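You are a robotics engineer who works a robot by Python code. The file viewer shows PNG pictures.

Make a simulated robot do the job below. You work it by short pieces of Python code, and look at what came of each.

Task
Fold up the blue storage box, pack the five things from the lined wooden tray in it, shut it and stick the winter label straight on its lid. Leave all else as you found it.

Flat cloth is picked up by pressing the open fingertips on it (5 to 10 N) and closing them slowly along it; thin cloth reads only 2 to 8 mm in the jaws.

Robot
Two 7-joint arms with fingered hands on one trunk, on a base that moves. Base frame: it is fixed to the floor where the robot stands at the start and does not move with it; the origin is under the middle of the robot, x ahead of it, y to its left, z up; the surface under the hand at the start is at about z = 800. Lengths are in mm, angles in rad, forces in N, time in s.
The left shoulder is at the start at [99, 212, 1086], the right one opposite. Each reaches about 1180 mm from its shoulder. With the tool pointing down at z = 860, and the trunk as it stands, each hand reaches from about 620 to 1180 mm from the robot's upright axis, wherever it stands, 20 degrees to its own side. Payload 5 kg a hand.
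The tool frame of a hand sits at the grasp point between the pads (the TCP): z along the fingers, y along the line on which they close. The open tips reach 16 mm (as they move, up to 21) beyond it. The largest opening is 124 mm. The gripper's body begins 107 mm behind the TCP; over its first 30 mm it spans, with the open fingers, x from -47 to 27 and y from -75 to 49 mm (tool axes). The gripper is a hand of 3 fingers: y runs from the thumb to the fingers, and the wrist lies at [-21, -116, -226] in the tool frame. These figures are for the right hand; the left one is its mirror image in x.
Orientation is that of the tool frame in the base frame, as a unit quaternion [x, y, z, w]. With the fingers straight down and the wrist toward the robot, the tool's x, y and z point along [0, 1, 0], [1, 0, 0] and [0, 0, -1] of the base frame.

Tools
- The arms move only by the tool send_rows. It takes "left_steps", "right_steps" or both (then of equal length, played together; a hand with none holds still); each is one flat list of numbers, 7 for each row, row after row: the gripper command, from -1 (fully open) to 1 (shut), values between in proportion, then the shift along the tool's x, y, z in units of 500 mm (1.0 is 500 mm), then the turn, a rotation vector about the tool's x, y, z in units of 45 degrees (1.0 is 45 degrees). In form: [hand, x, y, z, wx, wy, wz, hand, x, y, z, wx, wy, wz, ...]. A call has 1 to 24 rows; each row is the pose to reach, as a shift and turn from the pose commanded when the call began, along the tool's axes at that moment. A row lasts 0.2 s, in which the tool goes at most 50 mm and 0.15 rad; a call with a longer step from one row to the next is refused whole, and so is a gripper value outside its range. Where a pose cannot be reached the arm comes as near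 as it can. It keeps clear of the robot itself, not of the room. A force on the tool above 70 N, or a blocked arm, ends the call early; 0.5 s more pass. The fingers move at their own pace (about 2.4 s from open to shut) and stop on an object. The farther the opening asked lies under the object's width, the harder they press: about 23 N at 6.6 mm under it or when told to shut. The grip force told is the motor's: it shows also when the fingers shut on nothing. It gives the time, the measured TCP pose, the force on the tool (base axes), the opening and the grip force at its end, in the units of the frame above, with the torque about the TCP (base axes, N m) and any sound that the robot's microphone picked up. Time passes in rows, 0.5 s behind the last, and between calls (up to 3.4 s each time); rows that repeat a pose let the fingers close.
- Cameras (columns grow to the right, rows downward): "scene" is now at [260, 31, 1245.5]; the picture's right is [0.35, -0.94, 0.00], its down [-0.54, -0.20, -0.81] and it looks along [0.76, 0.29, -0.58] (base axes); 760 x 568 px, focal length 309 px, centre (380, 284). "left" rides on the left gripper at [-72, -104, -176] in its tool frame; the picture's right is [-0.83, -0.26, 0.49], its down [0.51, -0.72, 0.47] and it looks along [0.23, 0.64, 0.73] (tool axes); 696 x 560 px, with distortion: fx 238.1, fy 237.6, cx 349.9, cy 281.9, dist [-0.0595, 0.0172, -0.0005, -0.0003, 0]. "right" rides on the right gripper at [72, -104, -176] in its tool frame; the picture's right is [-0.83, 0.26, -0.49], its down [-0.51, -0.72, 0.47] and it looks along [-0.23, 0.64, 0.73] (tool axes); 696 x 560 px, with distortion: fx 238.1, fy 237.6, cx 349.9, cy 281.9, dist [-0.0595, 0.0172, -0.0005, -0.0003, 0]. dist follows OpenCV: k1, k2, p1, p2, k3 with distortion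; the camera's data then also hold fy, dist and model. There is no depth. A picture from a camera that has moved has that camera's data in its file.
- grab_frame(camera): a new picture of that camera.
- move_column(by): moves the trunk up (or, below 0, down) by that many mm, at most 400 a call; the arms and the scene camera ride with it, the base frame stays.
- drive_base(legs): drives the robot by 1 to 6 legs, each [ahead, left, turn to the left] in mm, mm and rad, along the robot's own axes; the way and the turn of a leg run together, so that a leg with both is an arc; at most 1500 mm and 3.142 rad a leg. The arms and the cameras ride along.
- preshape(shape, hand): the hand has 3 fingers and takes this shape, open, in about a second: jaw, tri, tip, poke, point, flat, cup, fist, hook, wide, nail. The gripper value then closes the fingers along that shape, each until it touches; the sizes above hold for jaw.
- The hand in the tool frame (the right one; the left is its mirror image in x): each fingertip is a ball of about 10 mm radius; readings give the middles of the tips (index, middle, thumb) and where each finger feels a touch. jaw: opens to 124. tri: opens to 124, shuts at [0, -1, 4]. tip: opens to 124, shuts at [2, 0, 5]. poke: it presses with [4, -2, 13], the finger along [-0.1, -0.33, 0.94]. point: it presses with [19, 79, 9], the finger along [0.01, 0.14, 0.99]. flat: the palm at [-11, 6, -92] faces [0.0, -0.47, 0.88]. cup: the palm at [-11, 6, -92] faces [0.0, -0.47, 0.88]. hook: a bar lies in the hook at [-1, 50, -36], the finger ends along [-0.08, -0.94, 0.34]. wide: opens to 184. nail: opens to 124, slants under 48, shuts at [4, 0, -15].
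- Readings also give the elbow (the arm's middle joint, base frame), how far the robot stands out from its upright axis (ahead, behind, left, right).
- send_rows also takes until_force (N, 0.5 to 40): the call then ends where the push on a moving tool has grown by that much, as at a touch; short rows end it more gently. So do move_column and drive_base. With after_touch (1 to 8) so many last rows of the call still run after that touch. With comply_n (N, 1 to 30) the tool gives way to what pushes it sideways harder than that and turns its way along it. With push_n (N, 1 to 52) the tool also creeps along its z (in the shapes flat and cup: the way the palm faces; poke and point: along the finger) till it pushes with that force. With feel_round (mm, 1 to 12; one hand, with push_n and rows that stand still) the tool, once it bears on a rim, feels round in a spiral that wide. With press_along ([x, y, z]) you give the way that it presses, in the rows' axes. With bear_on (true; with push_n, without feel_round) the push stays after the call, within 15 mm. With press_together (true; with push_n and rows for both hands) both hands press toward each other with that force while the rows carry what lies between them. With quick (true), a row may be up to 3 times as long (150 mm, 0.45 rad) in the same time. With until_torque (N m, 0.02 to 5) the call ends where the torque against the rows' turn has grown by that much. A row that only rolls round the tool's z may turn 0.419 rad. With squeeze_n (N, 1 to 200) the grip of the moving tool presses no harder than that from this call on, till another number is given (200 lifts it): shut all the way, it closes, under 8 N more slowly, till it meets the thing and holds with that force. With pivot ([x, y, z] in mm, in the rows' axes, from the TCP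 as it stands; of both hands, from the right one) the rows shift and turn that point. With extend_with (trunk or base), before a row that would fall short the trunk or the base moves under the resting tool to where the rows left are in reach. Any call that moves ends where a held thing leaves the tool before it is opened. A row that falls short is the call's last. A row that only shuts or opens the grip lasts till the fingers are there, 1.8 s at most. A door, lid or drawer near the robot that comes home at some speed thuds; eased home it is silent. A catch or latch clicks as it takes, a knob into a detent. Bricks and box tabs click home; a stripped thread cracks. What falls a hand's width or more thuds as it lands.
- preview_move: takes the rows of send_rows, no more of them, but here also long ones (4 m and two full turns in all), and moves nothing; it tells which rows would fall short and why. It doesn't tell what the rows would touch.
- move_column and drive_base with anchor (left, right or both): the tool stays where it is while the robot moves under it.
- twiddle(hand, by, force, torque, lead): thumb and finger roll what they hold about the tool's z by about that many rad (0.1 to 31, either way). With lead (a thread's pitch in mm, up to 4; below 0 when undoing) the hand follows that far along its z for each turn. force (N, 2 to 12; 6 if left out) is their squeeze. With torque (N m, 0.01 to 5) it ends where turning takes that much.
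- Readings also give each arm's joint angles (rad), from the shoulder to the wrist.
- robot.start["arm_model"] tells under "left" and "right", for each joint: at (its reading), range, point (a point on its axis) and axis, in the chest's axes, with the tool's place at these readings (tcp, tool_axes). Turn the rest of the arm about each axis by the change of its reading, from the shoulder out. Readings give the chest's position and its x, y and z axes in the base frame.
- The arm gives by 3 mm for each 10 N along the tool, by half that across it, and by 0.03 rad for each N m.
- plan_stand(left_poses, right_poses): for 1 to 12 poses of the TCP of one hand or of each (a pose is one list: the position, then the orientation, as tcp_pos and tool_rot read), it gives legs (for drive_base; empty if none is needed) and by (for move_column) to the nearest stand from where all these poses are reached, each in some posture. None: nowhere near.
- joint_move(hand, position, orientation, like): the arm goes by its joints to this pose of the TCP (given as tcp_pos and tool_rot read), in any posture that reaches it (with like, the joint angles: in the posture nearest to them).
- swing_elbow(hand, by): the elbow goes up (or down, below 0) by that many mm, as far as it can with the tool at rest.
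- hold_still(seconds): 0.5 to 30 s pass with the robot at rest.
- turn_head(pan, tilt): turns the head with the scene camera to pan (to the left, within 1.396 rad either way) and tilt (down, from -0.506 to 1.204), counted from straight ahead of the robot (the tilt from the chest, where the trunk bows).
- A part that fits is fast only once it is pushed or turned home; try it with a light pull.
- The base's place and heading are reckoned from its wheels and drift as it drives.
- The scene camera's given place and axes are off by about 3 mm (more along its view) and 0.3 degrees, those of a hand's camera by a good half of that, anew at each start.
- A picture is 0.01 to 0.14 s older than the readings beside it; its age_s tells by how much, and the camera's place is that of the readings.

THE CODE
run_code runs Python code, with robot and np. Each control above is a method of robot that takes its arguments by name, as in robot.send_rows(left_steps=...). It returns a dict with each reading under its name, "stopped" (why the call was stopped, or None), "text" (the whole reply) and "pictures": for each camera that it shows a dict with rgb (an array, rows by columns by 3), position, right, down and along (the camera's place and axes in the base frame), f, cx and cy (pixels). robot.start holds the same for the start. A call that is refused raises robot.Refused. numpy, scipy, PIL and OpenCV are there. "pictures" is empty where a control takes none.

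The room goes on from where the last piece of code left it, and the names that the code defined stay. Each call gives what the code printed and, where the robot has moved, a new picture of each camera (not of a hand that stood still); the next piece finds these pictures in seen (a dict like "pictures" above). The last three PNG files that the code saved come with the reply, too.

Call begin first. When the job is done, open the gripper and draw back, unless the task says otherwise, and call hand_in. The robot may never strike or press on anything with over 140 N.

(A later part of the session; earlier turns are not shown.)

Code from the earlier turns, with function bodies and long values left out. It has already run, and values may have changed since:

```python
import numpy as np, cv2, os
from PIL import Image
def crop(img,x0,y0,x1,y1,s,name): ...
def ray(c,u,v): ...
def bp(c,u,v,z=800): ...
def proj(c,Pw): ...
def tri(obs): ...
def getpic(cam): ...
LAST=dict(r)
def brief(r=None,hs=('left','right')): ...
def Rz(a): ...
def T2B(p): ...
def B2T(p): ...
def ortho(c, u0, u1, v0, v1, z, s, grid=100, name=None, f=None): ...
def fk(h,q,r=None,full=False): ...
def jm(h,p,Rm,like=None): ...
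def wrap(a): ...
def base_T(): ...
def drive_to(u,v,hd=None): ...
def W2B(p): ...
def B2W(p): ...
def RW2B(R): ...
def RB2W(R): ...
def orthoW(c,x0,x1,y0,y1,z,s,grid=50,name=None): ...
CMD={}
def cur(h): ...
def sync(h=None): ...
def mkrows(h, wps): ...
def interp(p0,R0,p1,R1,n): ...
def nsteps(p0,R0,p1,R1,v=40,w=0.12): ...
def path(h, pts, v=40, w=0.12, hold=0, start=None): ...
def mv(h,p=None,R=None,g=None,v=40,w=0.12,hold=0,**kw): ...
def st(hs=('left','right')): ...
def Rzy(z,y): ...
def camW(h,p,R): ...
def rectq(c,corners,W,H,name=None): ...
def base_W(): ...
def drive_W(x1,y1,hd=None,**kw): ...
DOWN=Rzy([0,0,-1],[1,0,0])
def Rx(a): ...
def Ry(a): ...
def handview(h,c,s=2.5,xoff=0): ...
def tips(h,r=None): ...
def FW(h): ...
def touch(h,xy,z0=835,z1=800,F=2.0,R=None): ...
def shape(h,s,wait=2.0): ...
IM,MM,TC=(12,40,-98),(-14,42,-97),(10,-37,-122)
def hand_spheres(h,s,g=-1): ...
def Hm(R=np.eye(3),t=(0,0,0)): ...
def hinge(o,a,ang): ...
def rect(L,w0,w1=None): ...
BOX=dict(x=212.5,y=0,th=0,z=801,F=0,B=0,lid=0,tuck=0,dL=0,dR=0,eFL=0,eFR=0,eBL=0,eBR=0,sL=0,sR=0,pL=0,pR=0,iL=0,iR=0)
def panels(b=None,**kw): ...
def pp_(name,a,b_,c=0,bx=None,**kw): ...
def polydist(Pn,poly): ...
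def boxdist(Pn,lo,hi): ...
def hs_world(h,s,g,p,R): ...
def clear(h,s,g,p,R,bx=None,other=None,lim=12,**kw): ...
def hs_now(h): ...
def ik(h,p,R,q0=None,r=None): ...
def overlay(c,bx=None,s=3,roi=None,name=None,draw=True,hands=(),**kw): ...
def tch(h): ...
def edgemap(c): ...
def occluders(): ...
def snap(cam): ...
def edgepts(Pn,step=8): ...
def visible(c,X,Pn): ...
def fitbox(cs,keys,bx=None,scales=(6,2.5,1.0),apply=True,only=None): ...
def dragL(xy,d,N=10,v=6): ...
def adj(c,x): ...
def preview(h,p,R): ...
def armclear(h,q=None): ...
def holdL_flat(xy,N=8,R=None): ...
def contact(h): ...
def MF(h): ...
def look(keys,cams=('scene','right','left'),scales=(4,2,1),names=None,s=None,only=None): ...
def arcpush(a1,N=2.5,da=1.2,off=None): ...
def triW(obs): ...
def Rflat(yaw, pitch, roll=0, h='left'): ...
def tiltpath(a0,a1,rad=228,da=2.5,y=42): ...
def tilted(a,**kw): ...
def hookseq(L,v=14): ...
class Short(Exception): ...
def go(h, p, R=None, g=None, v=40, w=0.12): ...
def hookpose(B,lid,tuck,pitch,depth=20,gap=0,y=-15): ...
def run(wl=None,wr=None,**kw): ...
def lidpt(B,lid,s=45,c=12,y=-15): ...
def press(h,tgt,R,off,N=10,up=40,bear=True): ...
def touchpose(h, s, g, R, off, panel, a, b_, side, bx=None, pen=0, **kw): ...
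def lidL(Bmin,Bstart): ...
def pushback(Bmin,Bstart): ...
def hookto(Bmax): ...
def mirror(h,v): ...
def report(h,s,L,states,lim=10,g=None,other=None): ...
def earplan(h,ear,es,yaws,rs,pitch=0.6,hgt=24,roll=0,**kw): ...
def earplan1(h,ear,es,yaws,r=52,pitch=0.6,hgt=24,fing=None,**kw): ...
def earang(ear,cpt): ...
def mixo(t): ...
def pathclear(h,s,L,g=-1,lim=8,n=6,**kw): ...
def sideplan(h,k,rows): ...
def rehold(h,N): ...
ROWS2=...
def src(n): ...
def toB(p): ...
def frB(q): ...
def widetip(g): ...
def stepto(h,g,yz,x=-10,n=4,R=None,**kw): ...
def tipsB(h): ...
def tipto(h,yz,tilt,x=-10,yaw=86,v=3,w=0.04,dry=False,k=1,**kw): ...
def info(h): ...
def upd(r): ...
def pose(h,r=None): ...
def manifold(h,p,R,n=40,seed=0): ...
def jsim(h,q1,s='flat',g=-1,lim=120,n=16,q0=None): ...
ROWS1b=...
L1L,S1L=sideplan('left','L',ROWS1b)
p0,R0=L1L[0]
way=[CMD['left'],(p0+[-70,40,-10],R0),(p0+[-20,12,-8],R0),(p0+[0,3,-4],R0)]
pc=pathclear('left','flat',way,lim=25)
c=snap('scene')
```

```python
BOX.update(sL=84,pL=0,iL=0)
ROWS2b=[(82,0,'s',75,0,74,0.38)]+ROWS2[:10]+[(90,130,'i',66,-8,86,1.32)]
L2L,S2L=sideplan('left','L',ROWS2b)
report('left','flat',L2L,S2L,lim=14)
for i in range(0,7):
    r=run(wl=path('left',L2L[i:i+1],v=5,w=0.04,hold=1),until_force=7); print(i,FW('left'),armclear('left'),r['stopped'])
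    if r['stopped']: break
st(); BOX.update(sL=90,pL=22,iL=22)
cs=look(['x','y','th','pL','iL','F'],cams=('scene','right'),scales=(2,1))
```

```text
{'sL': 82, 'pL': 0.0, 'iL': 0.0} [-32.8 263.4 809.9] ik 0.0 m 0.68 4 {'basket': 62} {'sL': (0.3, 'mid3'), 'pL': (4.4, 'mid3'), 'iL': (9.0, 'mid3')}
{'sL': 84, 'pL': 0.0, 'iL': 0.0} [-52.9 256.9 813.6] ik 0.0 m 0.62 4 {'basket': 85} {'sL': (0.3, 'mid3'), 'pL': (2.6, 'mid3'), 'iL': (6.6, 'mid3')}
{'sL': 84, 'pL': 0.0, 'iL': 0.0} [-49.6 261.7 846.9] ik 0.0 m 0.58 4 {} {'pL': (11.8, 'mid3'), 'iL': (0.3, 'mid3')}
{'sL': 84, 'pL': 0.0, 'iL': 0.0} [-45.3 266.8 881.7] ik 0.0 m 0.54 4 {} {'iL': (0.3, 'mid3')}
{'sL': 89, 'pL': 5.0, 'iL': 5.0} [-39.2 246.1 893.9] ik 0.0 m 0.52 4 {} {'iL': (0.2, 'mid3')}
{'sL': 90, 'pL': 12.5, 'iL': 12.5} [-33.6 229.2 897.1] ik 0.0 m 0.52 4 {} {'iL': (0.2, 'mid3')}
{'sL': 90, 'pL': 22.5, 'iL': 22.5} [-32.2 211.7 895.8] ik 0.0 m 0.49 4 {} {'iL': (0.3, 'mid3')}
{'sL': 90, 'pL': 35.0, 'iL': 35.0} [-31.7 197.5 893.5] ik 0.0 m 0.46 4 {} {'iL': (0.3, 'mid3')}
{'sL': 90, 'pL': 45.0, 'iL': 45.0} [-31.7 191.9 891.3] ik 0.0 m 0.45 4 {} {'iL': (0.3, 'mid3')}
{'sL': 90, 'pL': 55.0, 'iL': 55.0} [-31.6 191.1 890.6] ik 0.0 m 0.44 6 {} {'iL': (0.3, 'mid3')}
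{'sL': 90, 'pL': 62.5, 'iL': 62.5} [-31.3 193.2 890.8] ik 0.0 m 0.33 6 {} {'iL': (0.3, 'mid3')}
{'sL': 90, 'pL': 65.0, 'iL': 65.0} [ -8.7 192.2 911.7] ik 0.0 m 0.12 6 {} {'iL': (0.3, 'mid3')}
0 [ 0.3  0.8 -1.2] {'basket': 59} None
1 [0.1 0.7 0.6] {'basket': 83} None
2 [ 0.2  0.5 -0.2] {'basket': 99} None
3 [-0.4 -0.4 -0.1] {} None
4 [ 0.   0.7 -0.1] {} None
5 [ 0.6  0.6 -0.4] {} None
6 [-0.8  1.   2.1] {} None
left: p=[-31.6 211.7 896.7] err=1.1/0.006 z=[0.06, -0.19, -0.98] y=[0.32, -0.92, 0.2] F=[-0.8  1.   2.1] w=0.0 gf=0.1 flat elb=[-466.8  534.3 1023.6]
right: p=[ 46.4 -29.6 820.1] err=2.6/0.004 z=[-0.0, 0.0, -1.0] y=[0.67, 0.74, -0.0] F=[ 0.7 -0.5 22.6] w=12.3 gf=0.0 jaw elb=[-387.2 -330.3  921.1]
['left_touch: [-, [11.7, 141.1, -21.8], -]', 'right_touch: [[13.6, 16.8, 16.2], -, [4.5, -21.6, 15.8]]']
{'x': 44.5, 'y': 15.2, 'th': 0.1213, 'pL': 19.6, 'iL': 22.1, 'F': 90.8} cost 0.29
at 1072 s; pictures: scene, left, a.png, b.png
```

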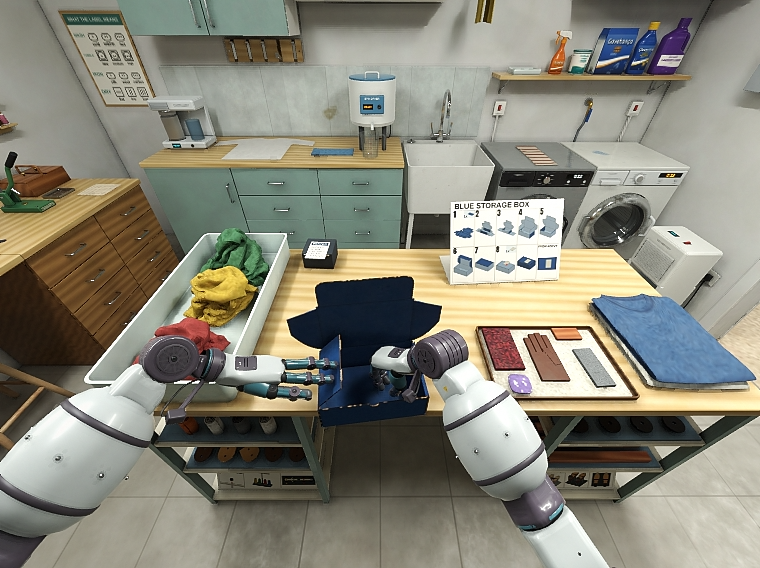

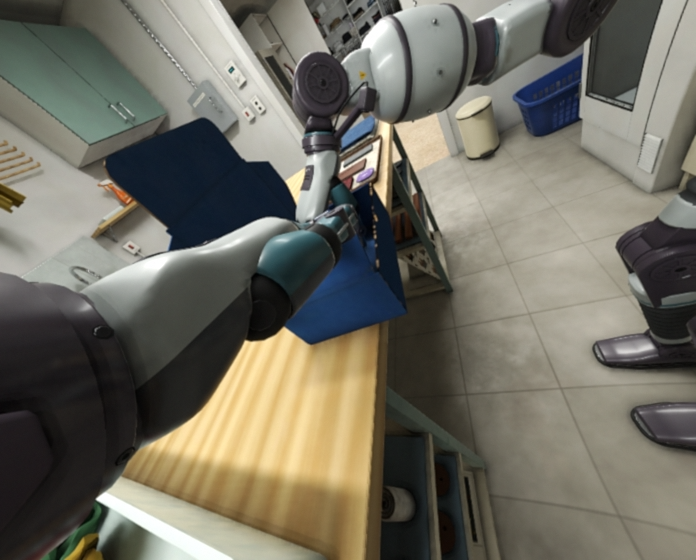

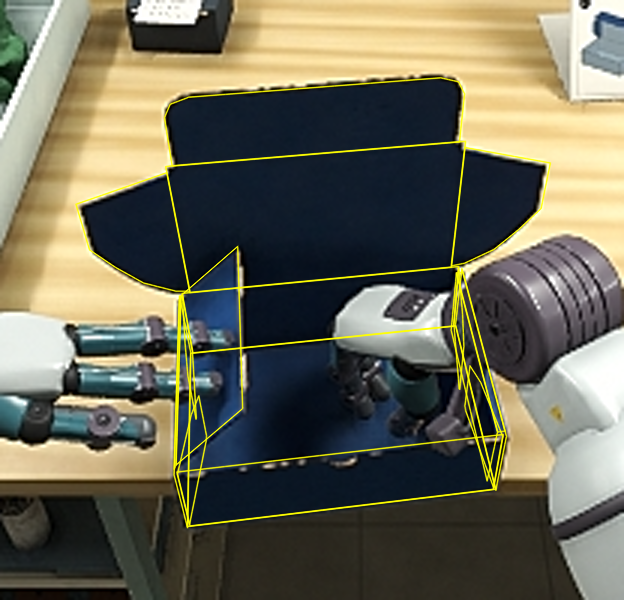

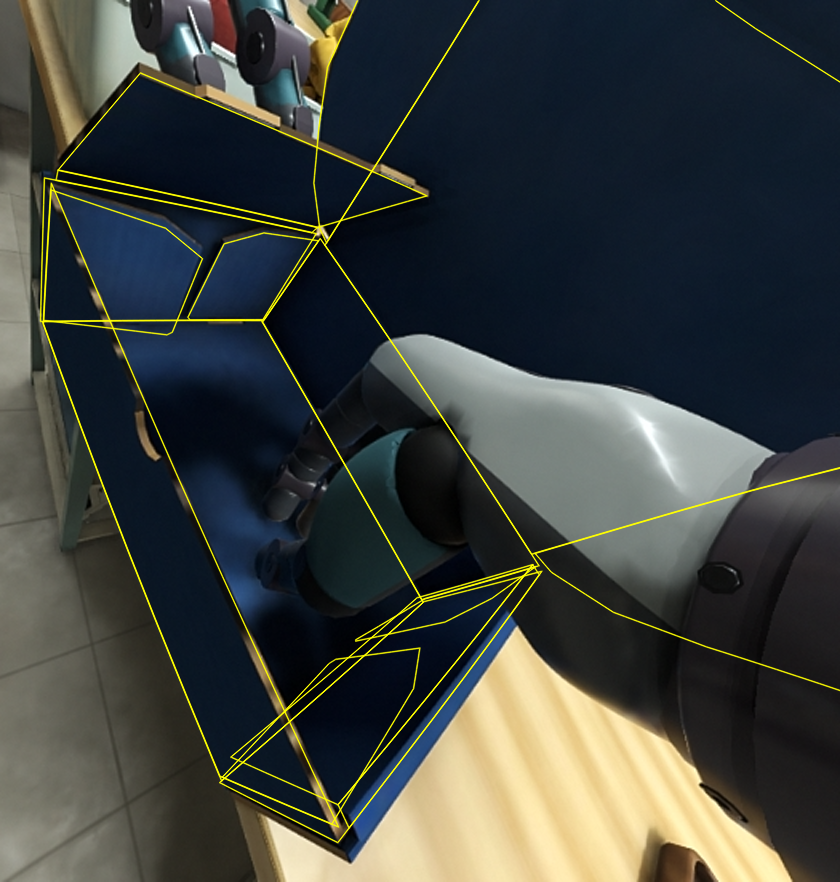

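```python
r=upd(robot.swing_elbow(hand='left',by=90)); print(LAST['left_joint angles'],B2W(LAST['left_elbow']))
for i in range(7,11):
    r=run(wl=path('left',L2L[i:i+1],v=4.5,w=0.04,hold=1),until_force=4); print(i,FW('left'),armclear('left'),r['stopped'],LAST['left_joint angles'])
    if r['stopped']: break
st(); BOX.update(sL=90,pL=61,iL=61)
cs=look(['x','y','th','iL','F'],cams=('scene','right'),scales=(2,1))
```

```text
[0.312, 1.026, -0.483, 2.018, 1.538, -0.897, -0.808] [-433.9  606.7 1117.5]
7 [0.1 1.6 1.5] {} None [0.424, 0.984, -0.574, 2.049, 1.344, -1.031, -0.614]
8 [-0.3  0.3  1.2] {} None [0.52, 0.935, -0.653, 2.056, 1.215, -1.185, -0.494]
9 [ 1.  -0.4  2. ] {} None [0.616, 0.878, -0.737, 2.053, 1.101, -1.367, -0.389]
10 [ 0.2 -0.8  2. ] {} None [0.682, 0.833, -0.798, 2.037, 1.045, -1.501, -0.339]
left: p=[-31.  193.  890.1] err=0.8/0.007 z=[-0.13, 0.36, -0.92] y=[0.31, -0.87, -0.38] F=[ 0.2 -0.8  2. ] w=0.0 gf=0.1 flat elb=[-317.3  541.8 1090.6]
right: p=[ 44.7 -29.4 818.2] err=0.7/0.004 z=[-0.0, 0.0, -1.0] y=[0.67, 0.74, -0.0] F=[ 1.9 -0.7 22.4] w=13.6 gf=0.2 jaw elb=[-388.7 -328.6  917.3]
['left_touch: [-, [16.0, 130.5, -16.3], -]', 'right_touch: [[14.6, 16.9, 16.0], -, [4.9, -21.8, 16.2]]']
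{'x': 44.7, 'y': 12.6, 'th': 0.1251, 'iL': 58.4, 'F': 90.9} cost 0.3
at 1080 s; pictures: scene, left, a.png, b.png
```

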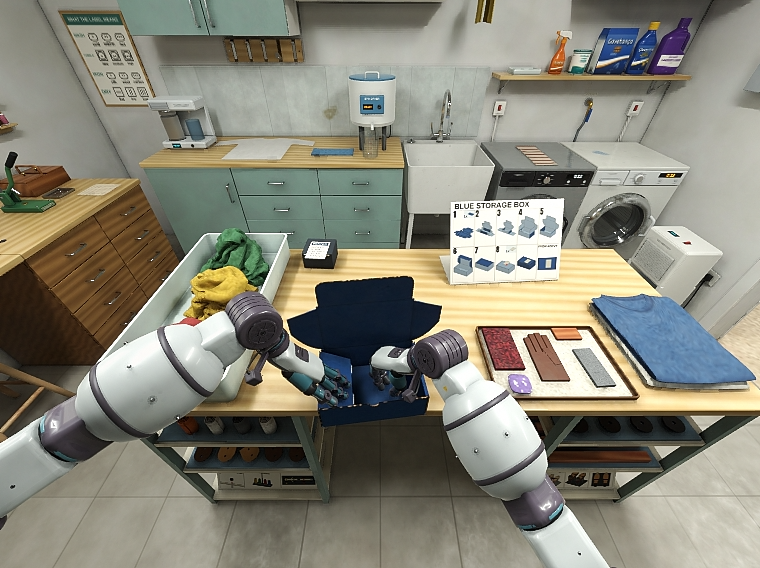

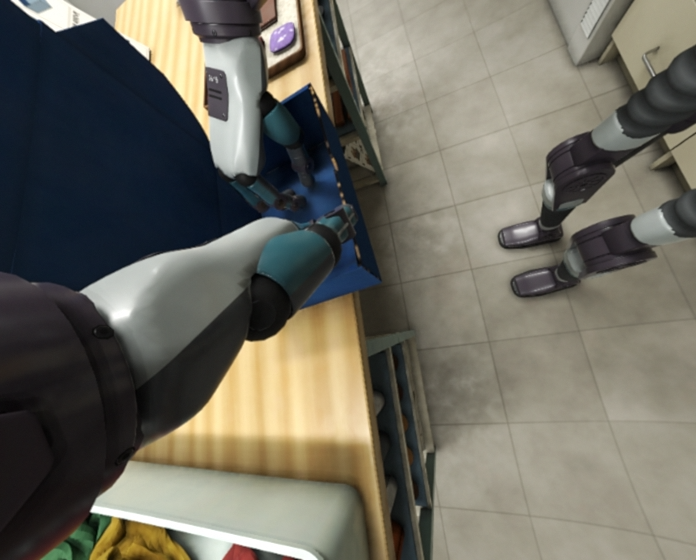

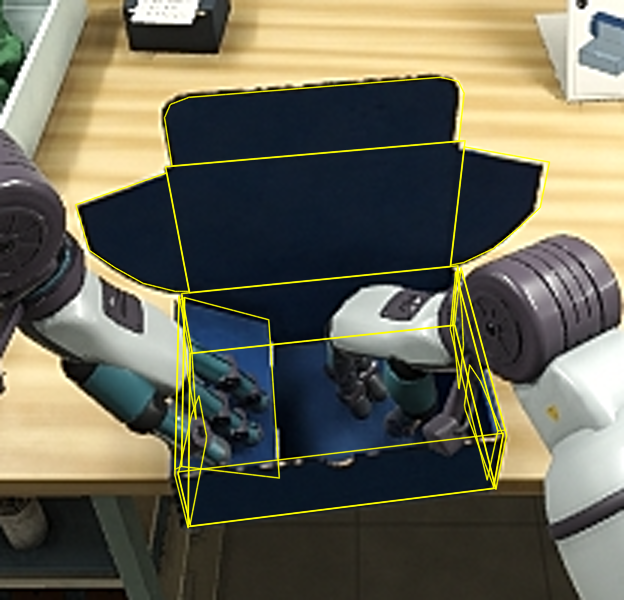

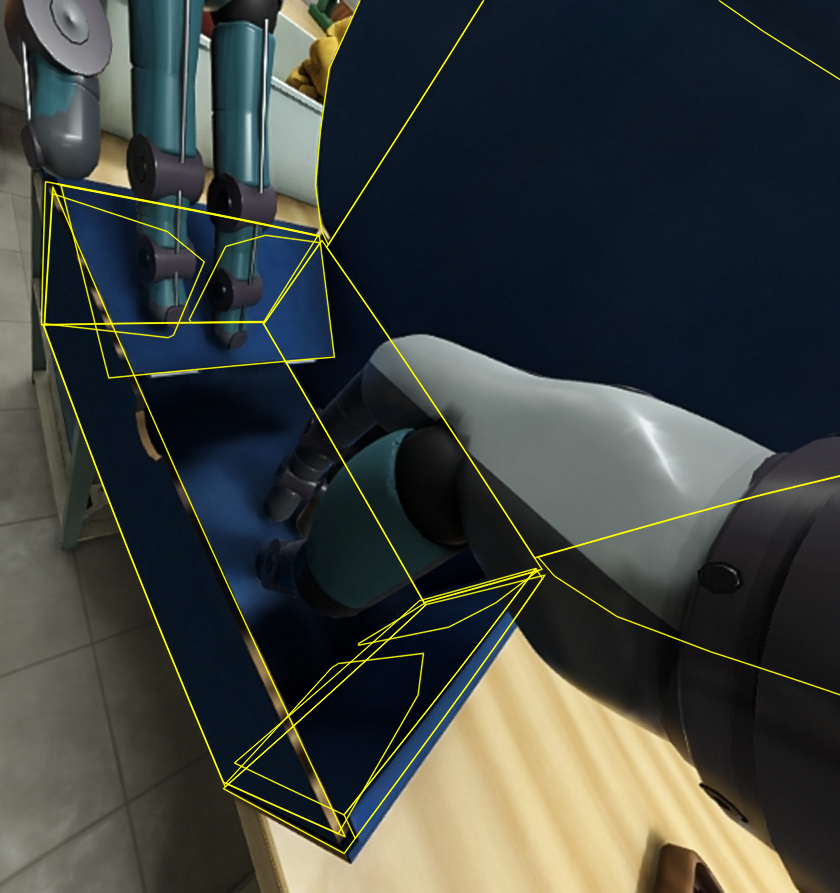

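```python
BOX.update(x=44.8,y=14,th=0.124)
r=upd(robot.swing_elbow(hand='left',by=80)); print(LAST['left_joint angles'],B2W(LAST['left_elbow']))
L3,S3=sideplan('left','L',[(90,125,'i',64,-10,80,1.2),(90,130,'i',66,-8,84,1.32)]); report('left','flat',L3,S3,lim=15)
r=run(wl=path('left',L3,v=4,w=0.04,hold=2),until_force=4); info('left'); print(r['stopped'])
p,R=cur('left'); print('cmc',toB(p+R@mirror('left',np.array(TC,float))))
if not r['stopped']:
    shape('left','wide',2.0); info('left')
BOX.update(pL=68,iL=68)
cs=look([],cams=('scene','right'))
```

```text
[0.969, 0.951, -1.171, 2.037, 1.15, -1.3, -0.234] [-275.6  576.1 1173.6]
{'sL': 90, 'pL': 62.5, 'iL': 62.5} [-24.4 191.9 903.5] ik 0.0 m 0.49 4 {} {'iL': (0.3, 'mid3')}
{'sL': 90, 'pL': 65.0, 'iL': 65.0} [-13.  190.7 911.7] ik 0.0 m 0.45 6 {} {'iL': (0.3, 'mid3')}
w 0.0 gf 0.1 tool [15.3, 131.4, -26.2] tipsB [array([-37.1,  73.3,  63.3]), array([-4.8, 61.5, 55.1]), array([-73.6,  86.4, 116.4])] F [-0.4  0.6  1.1] [None, [14.5, 133.2, -17.0], None]
None
cmc [-37.8 140.5 230.8]
w 183.9 gf 0.1 tool [16.5, 101.2, -18.9] tipsB [array([-32.6,  86.4,  67.6]), array([-6.8, 89.8, 67.5]), array([-40.5, 253.5, 186. ])] F [ 1.  -3.1  1.5] [None, [20.8, 106.5, -7.8], None]
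at 1088 s; pictures: scene, left, a.png, b.png
```

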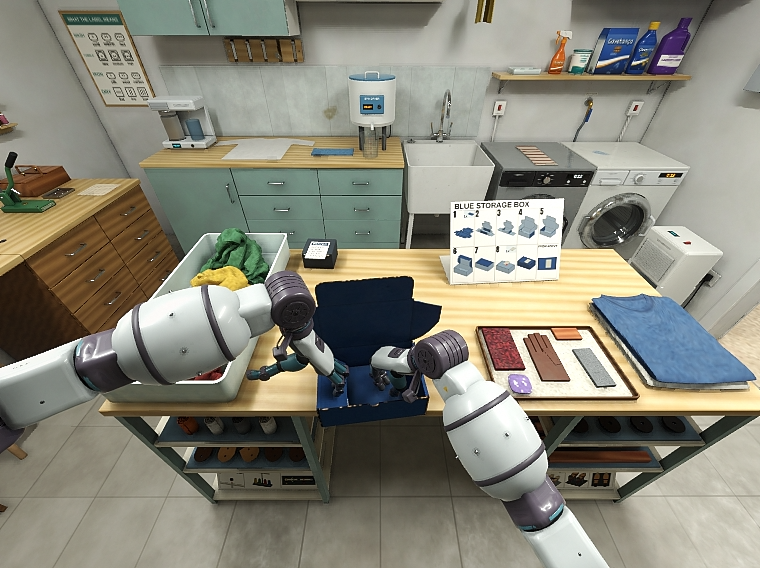

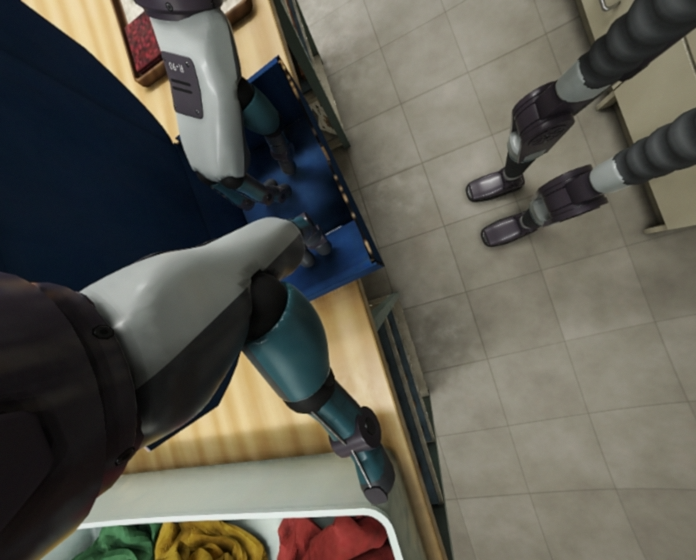

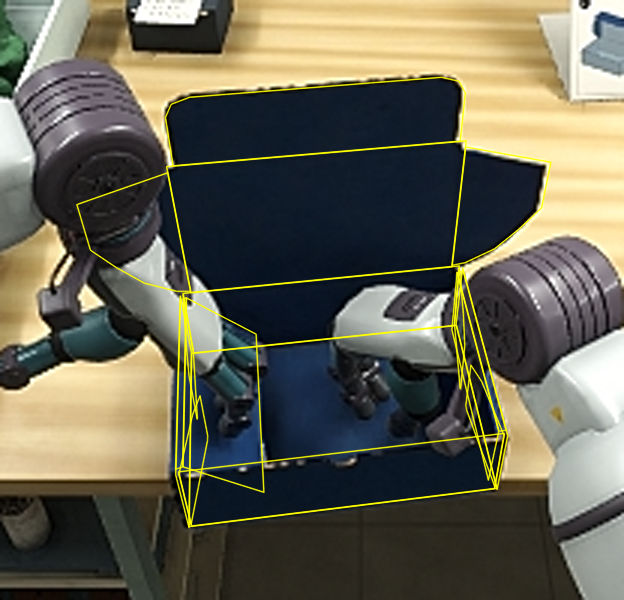

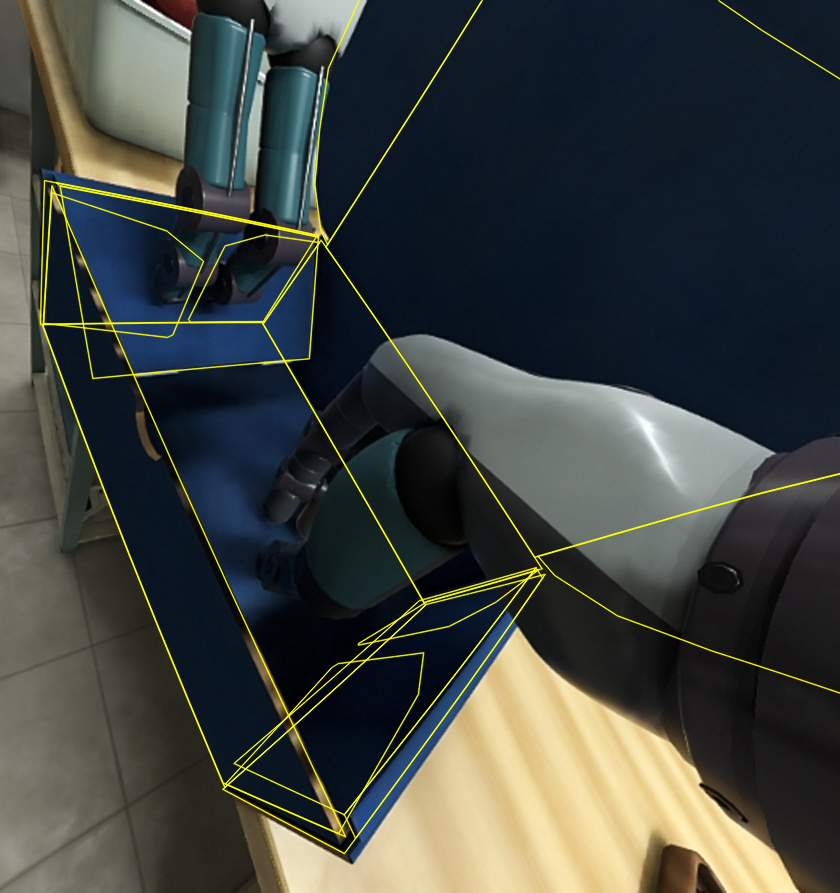

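```python
sync('left')
BOX.update(pL=90,iL=90); tipto('left',(110,16),32,x=-6,dry=True)
tipto('left',(82,42),28,x=-6,v=4,until_force=6)
r=tipto('left',(84,18),32,x=-6,v=4,until_force=6)
if not r['stopped']:
    rehold('right',46); st(['right'])
    r=tipto('left',(126,15),32,x=-6,v=2.5,until_force=18); st()
cs=look([],cams=('scene','right'))
im,_=overlay(cs['right'],s=5,roi=(180,90,380,260),draw=False); im=(255*(im/255.)**0.6).astype(np.uint8); Image.fromarray(im).save('c.png')
```

```text
{} [ -9.4 213.3 854.6] ik 0.0 m 0.6 4 {} {'base': (4.1, 'idx3'), 'eFL': (-9.4, 'mid3'), 'eBL': (5.8, 'mid3'), 'sL': (6.2, 'mid3'), 'pL': (2.6, 'idx1'), 'iL': (0.2, 'mid3'), 'table': (6.8, 'idx3')}
w 184.0 gf 0.1 tool [16.4, 102.1, -18.0] tipsB [array([-33.7,  79.7,  41.8]), array([-7.9, 82. , 40.5]), array([-38.5, 260.3, 138.5])] F [ 0.6 -0.8  2.8] [None, [15.8, 98.7, -10.6], None]
None
w 184.0 gf 0.1 tool [13.8, 101.8, -18.1] tipsB [array([-33.5,  83. ,  18.2]), array([-10.3,  85.4,  17. ]), array([-36.9, 256.1, 127.8])] F [ 0.4 -1.3  1.4] [None, [16.7, 97.1, -11.5], None]
None
right: p=[ 44.8 -29.2 818. ] err=0.0/0.000 z=[-0.01, 0.0, -1.0] y=[0.67, 0.74, -0.0] F=[-1.1 -1.3 45. ] w=14.0 gf=0.1 jaw elb=[-386.4 -329.6  920.6]
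['left_touch: [-, [15.9, 96.8, -11.2], -]', 'right_touch: [[13.8, 16.8, 16.6], -, [5.4, -21.1, 16.0]]']
w 183.5 gf 0.1 tool [15.2, 99.6, -17.2] tipsB [array([-33.2, 118.2,  18.2]), array([ -9.7, 119.1,  17.6]), array([-36.4, 288.6, 126.3])] F [ 2.1 -7.9 -3.3] [[-7.9, 90.8, -13.9], [16.5, 92.7, -13.3], None]
stopped in row 19 (left hand): the force on the tool changed by as much as was asked; the commanded pose now lies on the row's line, as far along as the tool got
left: p=[-12.1 220.3 856.2] err=0.0/0.000 z=[-0.1, 0.51, -0.85] y=[0.16, -0.84, -0.52] F=[ 2.1 -7.9 -3.3] w=183.5 gf=0.1 wide elb=[-253.3  551.5 1160.6]
right: p=[ 45.9 -28.  818.5] err=1.7/0.013 z=[-0.01, 0.01, -1.0] y=[0.67, 0.74, 0.01] F=[-2.   3.8 43.9] w=15.0 gf=0.0 jaw elb=[-390.7 -326.3  922.7]
['left_touch: [[-7.9, 90.8, -13.9], [16.5, 92.7, -13.3], -]', 'right_touch: [[13.7, 16.0, 16.6], [-10.1, 12.1, 15.5], [7.1, -18.7, 15.8]]', "stopped in row 19 (left hand): the force on the tool changed by as much as was asked; the commanded pose now lies on the row's line, as far along as the tool got"]
at 1099 s; pictures: scene, left, a.png, b.png, c.png
```

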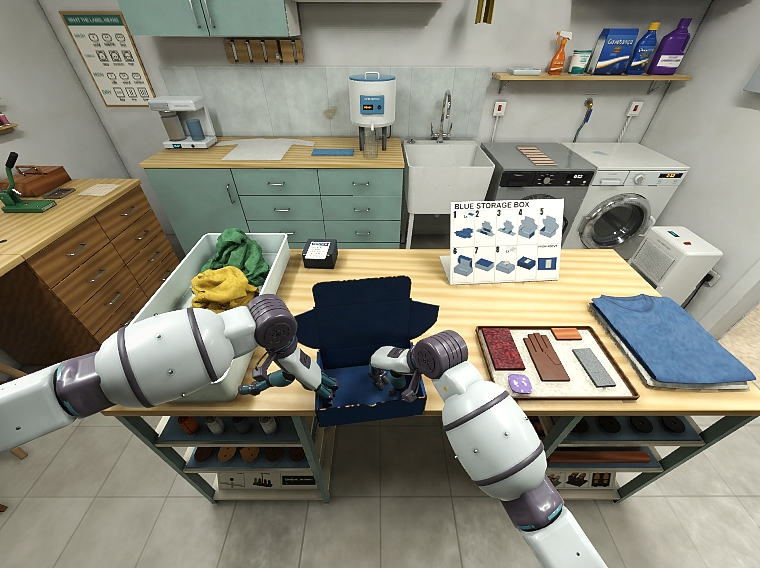

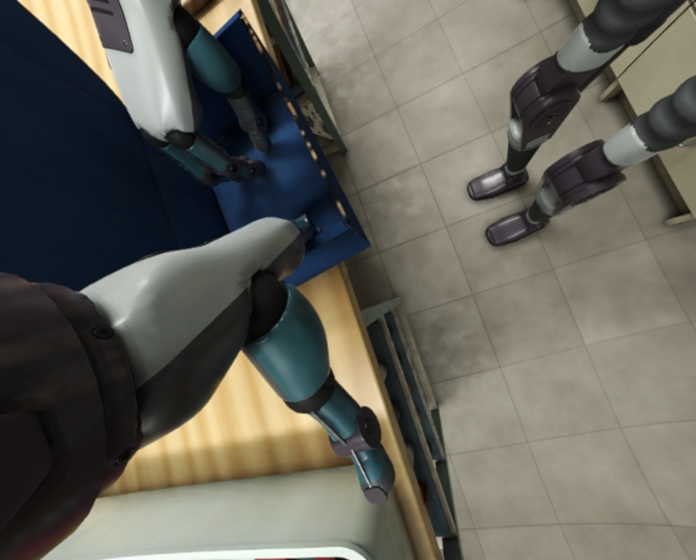

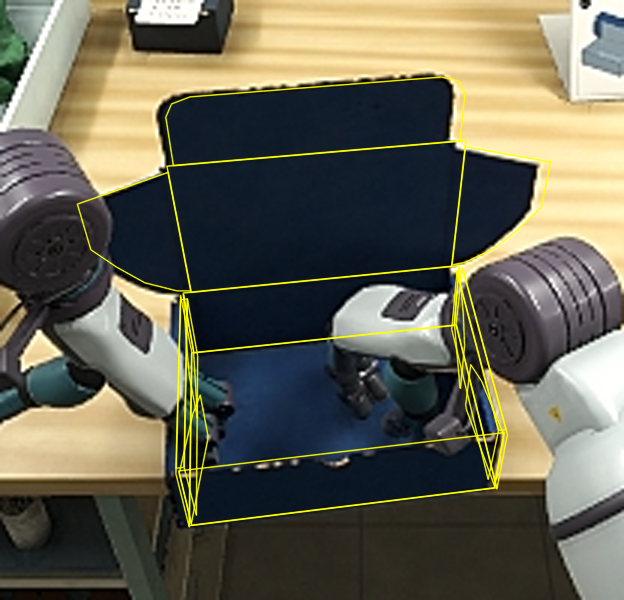

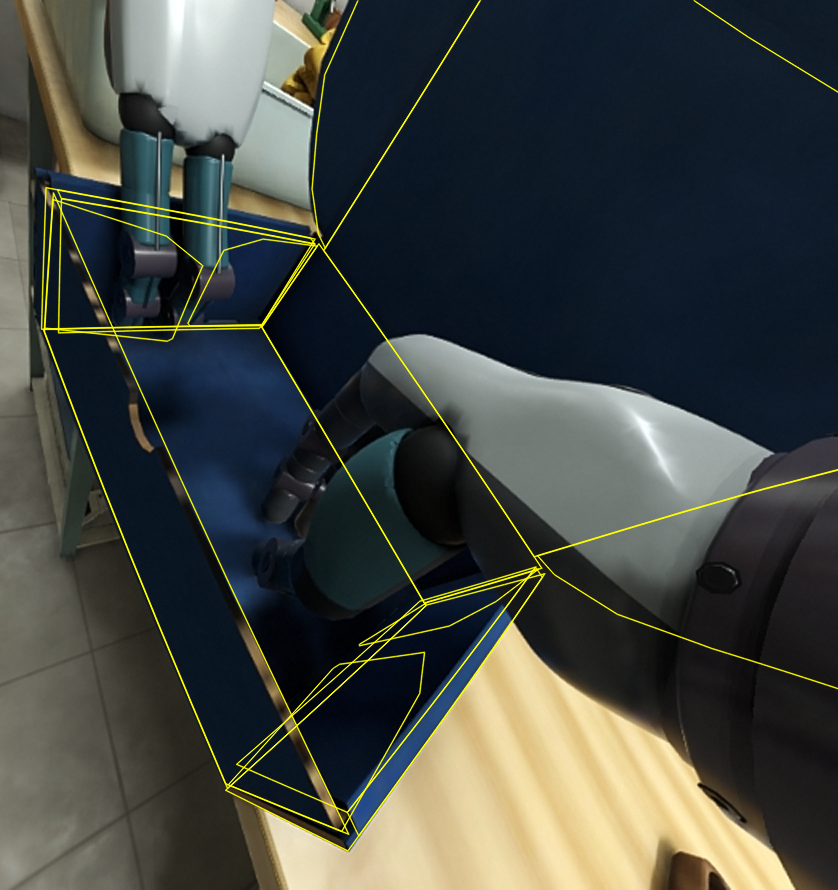

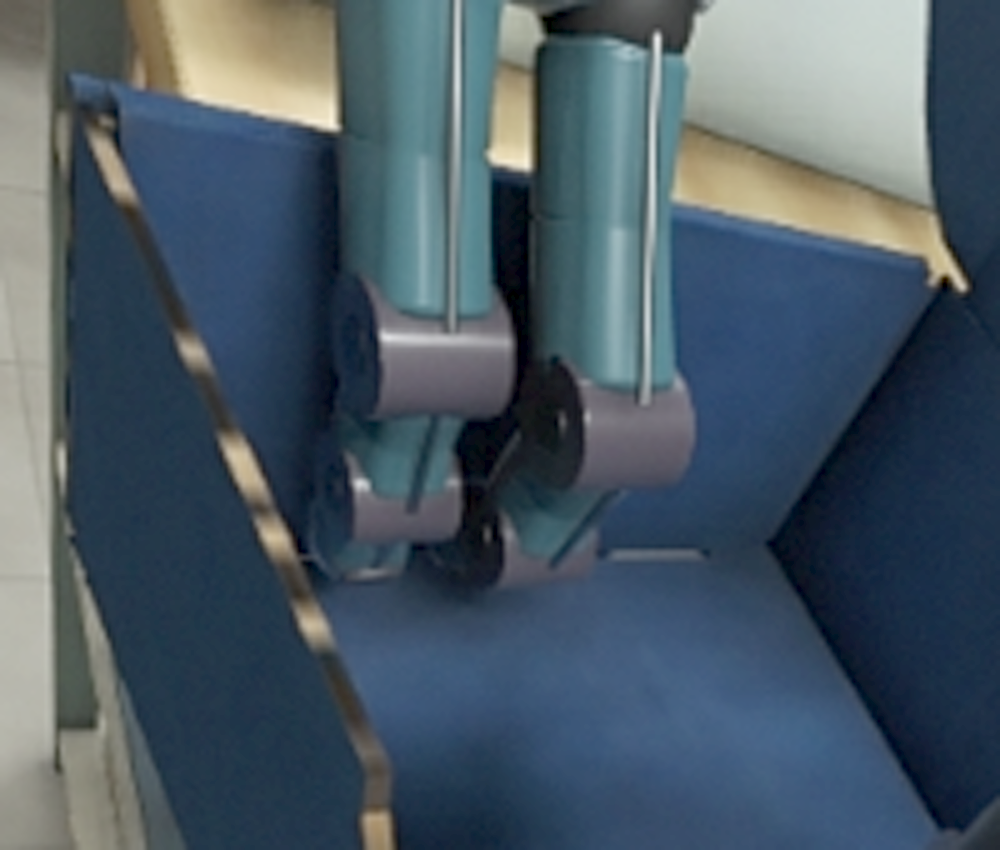

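```python
cs={k:snap(k) for k in ('scene','right')}
BOX['y']+=6
fitbox(list(cs.values()),['x','y','th','F','B','lid'],scales=(3,1.5,1),only=['base','F','B','lid','tuck','dL','dR'])
info('left')
r=tipto('left',(100,18),32,x=-8,v=2)
rehold('right',20)
r=tipto('left',(88,24),30,x=-8,v=3)
im,_=overlay(snap('right'),s=5,roi=(180,90,380,260),draw=False); im=(255*(im/255.)**0.6).astype(np.uint8); Image.fromarray(im).save('c.png')
```

```text
{'x': 42.8, 'y': 21.6, 'th': 0.1279, 'F': 89.0, 'B': 84.7, 'lid': 7.2} cost 0.24
w 183.5 gf 0.1 tool [15.2, 99.6, -17.2] tipsB [array([-31.7, 110.5,  18.2]), array([ -8.2, 111.4,  17.6]), array([-34.3, 280.9, 126.3])] F [ 2.1 -7.9 -3.3] [[-7.9, 90.8, -13.9], [16.5, 92.7, -13.3], None]
SOUND ['heard: click, click, click, click']
NOTE ['heard: click, click, click, click']
w 183.5 gf 0.0 tool [14.6, 100.9, -18.6] tipsB [array([-31.8,  99.9,  17.7]), array([ -8.2, 101.6,  16.9]), array([-35.6, 271.4, 127.3])] F [ 0.3 -0.4 -0.6] None
None
w 183.5 gf 0.0 tool [14.6, 100.9, -18.6] tipsB [array([-31. ,  88.7,  22.9]), array([-7.3, 90.4, 22.2]), array([-35. , 263.7, 126.9])] F [-0.1  0.7  0. ] None
None
at 1107 s; pictures: scene, right, left, c.png
```

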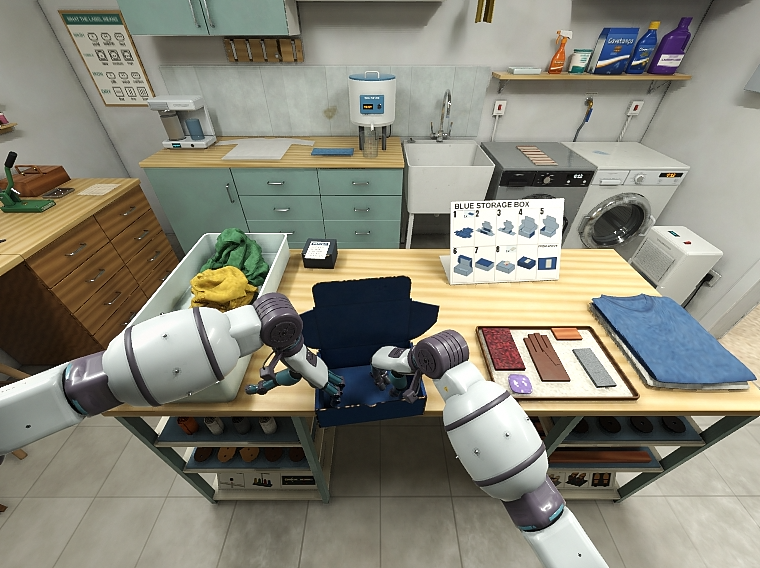

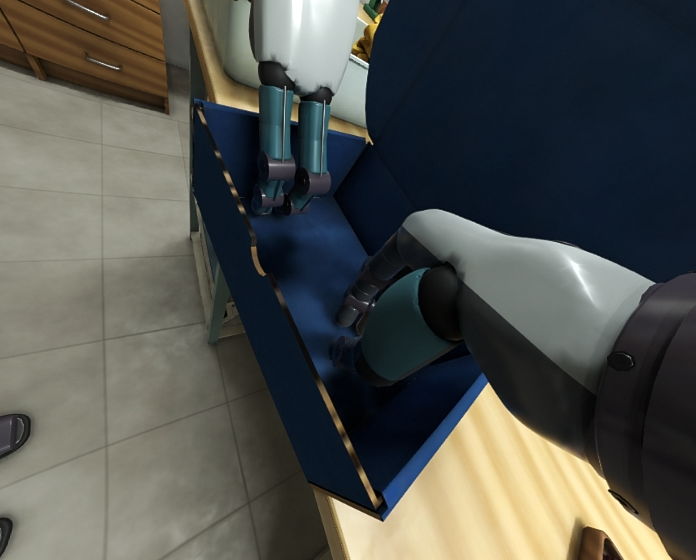

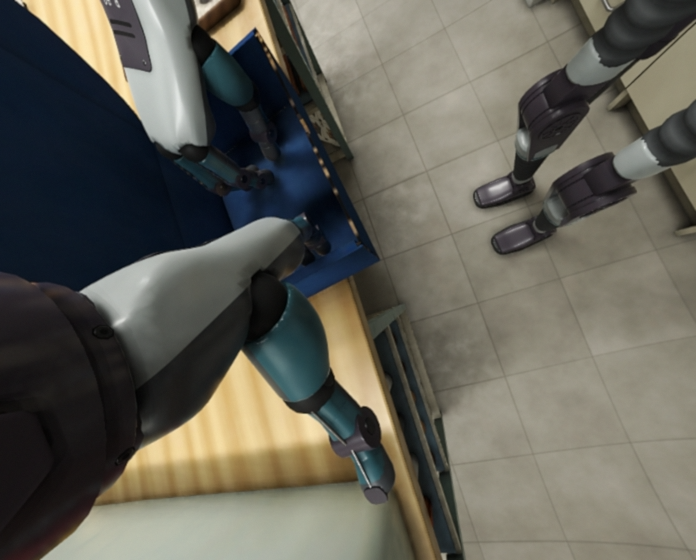

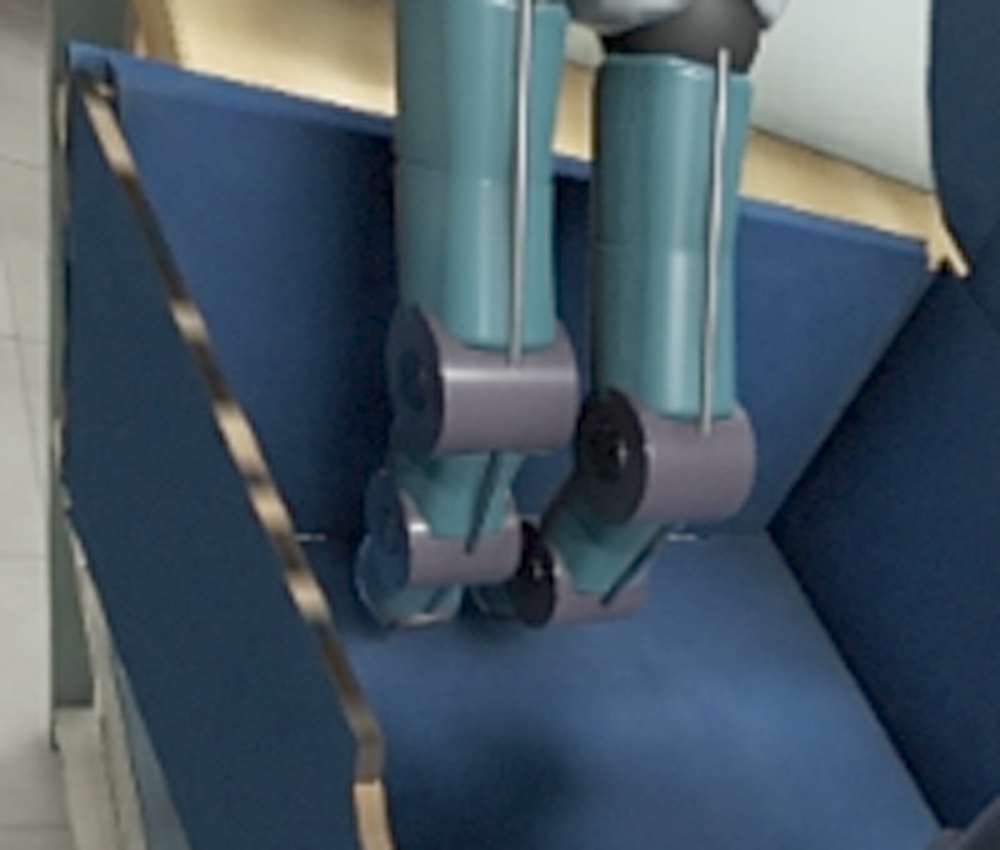

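```python
BOX.update(sL=90,pL=90,iL=90,eFL=90,eBL=90,eFR=90,eBR=90)
tipto('left',(78,125),10,x=-15,v=15,w=0.08)
RPL=Rz(-np.pi/2+BOX['th'])@DOWN
go('left',frB([-25,125,135]),RPL,v=15,w=0.08)
shape('left','jaw',1.0); mv('left',g=0.3,hold=8)
pt=frB([-25,125,26]); print(clear('left','jaw',0.3,pt,RPL,other=hs_now('right'),lim=15),armclear('left'))
mv('left',pt,v=6,until_force=4,hold=2); info('left')
mv('left',g=1,hold=10,squeeze_n=15); info('left')
sync('right'); p,R=CMD['right']
mv('right',p+[0,0,15],v=5); mv('right',p+[0,0,135],v=20); st()
```

```text
w 183.5 gf 0.0 tool [14.6, 100.9, -18.6] tipsB [array([-37.1,  80.7, 124.2]), array([-13.5,  82.2, 123.5]), array([-43.4, 280.9, 160.4])] F [-0.6  0.8  0. ] None
None
{'base': (9.8, 'idx3'), 'table': (12.5, 'idx3')} {}
w 44.7 gf 0.1 tool [15.3, 31.3, 4.9] tipsB [array([-35.3,  92.7,  20.2]), array([-12.1,  92.1,  19.3]), array([-26.9, 155.9,  21.6])] F [ 0.6 -0.3 -0.2] None
w 5.8 gf 14.8 tool [15.6, 11.9, 3.7] tipsB [array([-36. , 113.2,  19. ]), array([-11.6, 111.5,  20.2]), array([-26.8, 137.1,  21.1])] F [ 0.5  0.7 -0.1] [[-8.6, 3.6, 5.2], [15.7, 4.5, 3.7], [1.0, -5.0, 3.0]]
left: p=[  3.5 140.6 826. ] err=2.6/0.003 z=[-0.0, 0.0, -1.0] y=[0.13, -0.99, -0.0] F=[-0.9  0.4  0.3] w=5.7 gf=15.2 jaw elb=[-301.7  560.7 1127.4]
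right: p=[ 45.4 -28.8 944.3] err=9.7/0.003 z=[-0.0, 0.0, -1.0] y=[0.67, 0.74, 0.0] F=[-1.1 -0.1  0.3] w=12.8 gf=0.0 jaw elb=[-340.4 -327.1  937.5]
['left_touch: [[-8.1, 3.7, 4.5], [15.1, 3.6, 5.2], [1.0, -4.2, 3.1]]']
at 1130 s; pictures: scene, right, left
```

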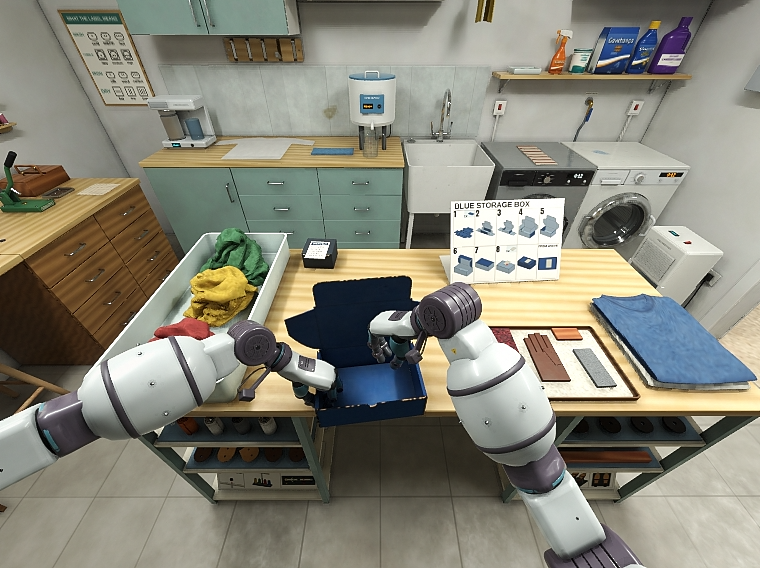

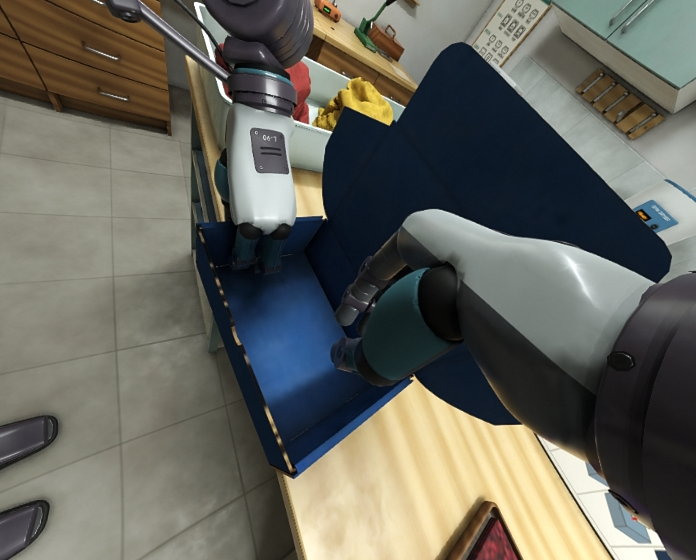

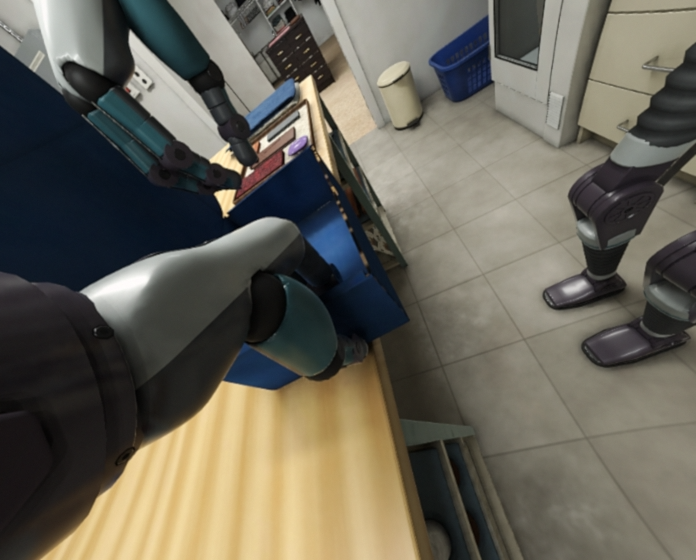

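```python
sync('right'); p,R=CMD['right']
go('right',np.array([-10,-300,990.]),Rz(0.3)@DOWN,v=30)
sync('left'); p,R=CMD['left']
Tb0=panels()['base'][0]; new=dict(x=125.,y=-10.,th=0.0); Tb1=panels(**new)['base'][0]; D=Tb1@np.linalg.inv(Tb0)
mv('left',D[:3,:3]@p+D[:3,3]+[0,0,0.5],D[:3,:3]@R,v=5,w=0.02,hold=3,until_force=6); st(['left'])
BOX.update(new)
mv('left',g=0.4,hold=6); 
sync('left'); p,R=CMD['left']; mv('left',p+[0,0,110],v=12); go('left',np.array([0,260,1000.]),Rz(-0.7)@DOWN,v=25)
cs=look(['x','y','th','F','B','lid','tuck'],cams=('scene','right'),scales=(6,3,1.5,1))
```

```text
left: p=[ 99.8 112.  827.3] err=1.9/0.009 z=[-0.01, -0.0, -1.0] y=[-0.01, -1.0, 0.0] F=[ 0.4  0.5 -0.2] w=6.7 gf=14.2 jaw elb=[-226.5  497.1 1111.3]
['left_touch: [[-9.0, 3.7, 4.3], [15.4, 4.0, 4.8], [-1.2, -6.2, 3.2]]']
{'x': 122.9, 'y': -11.9, 'th': -0.0338, 'F': 87.2, 'B': 88.8, 'lid': 2.4, 'tuck': 5.2} cost 0.24
at 1148 s; pictures: scene, right, left, a.png, b.png
```

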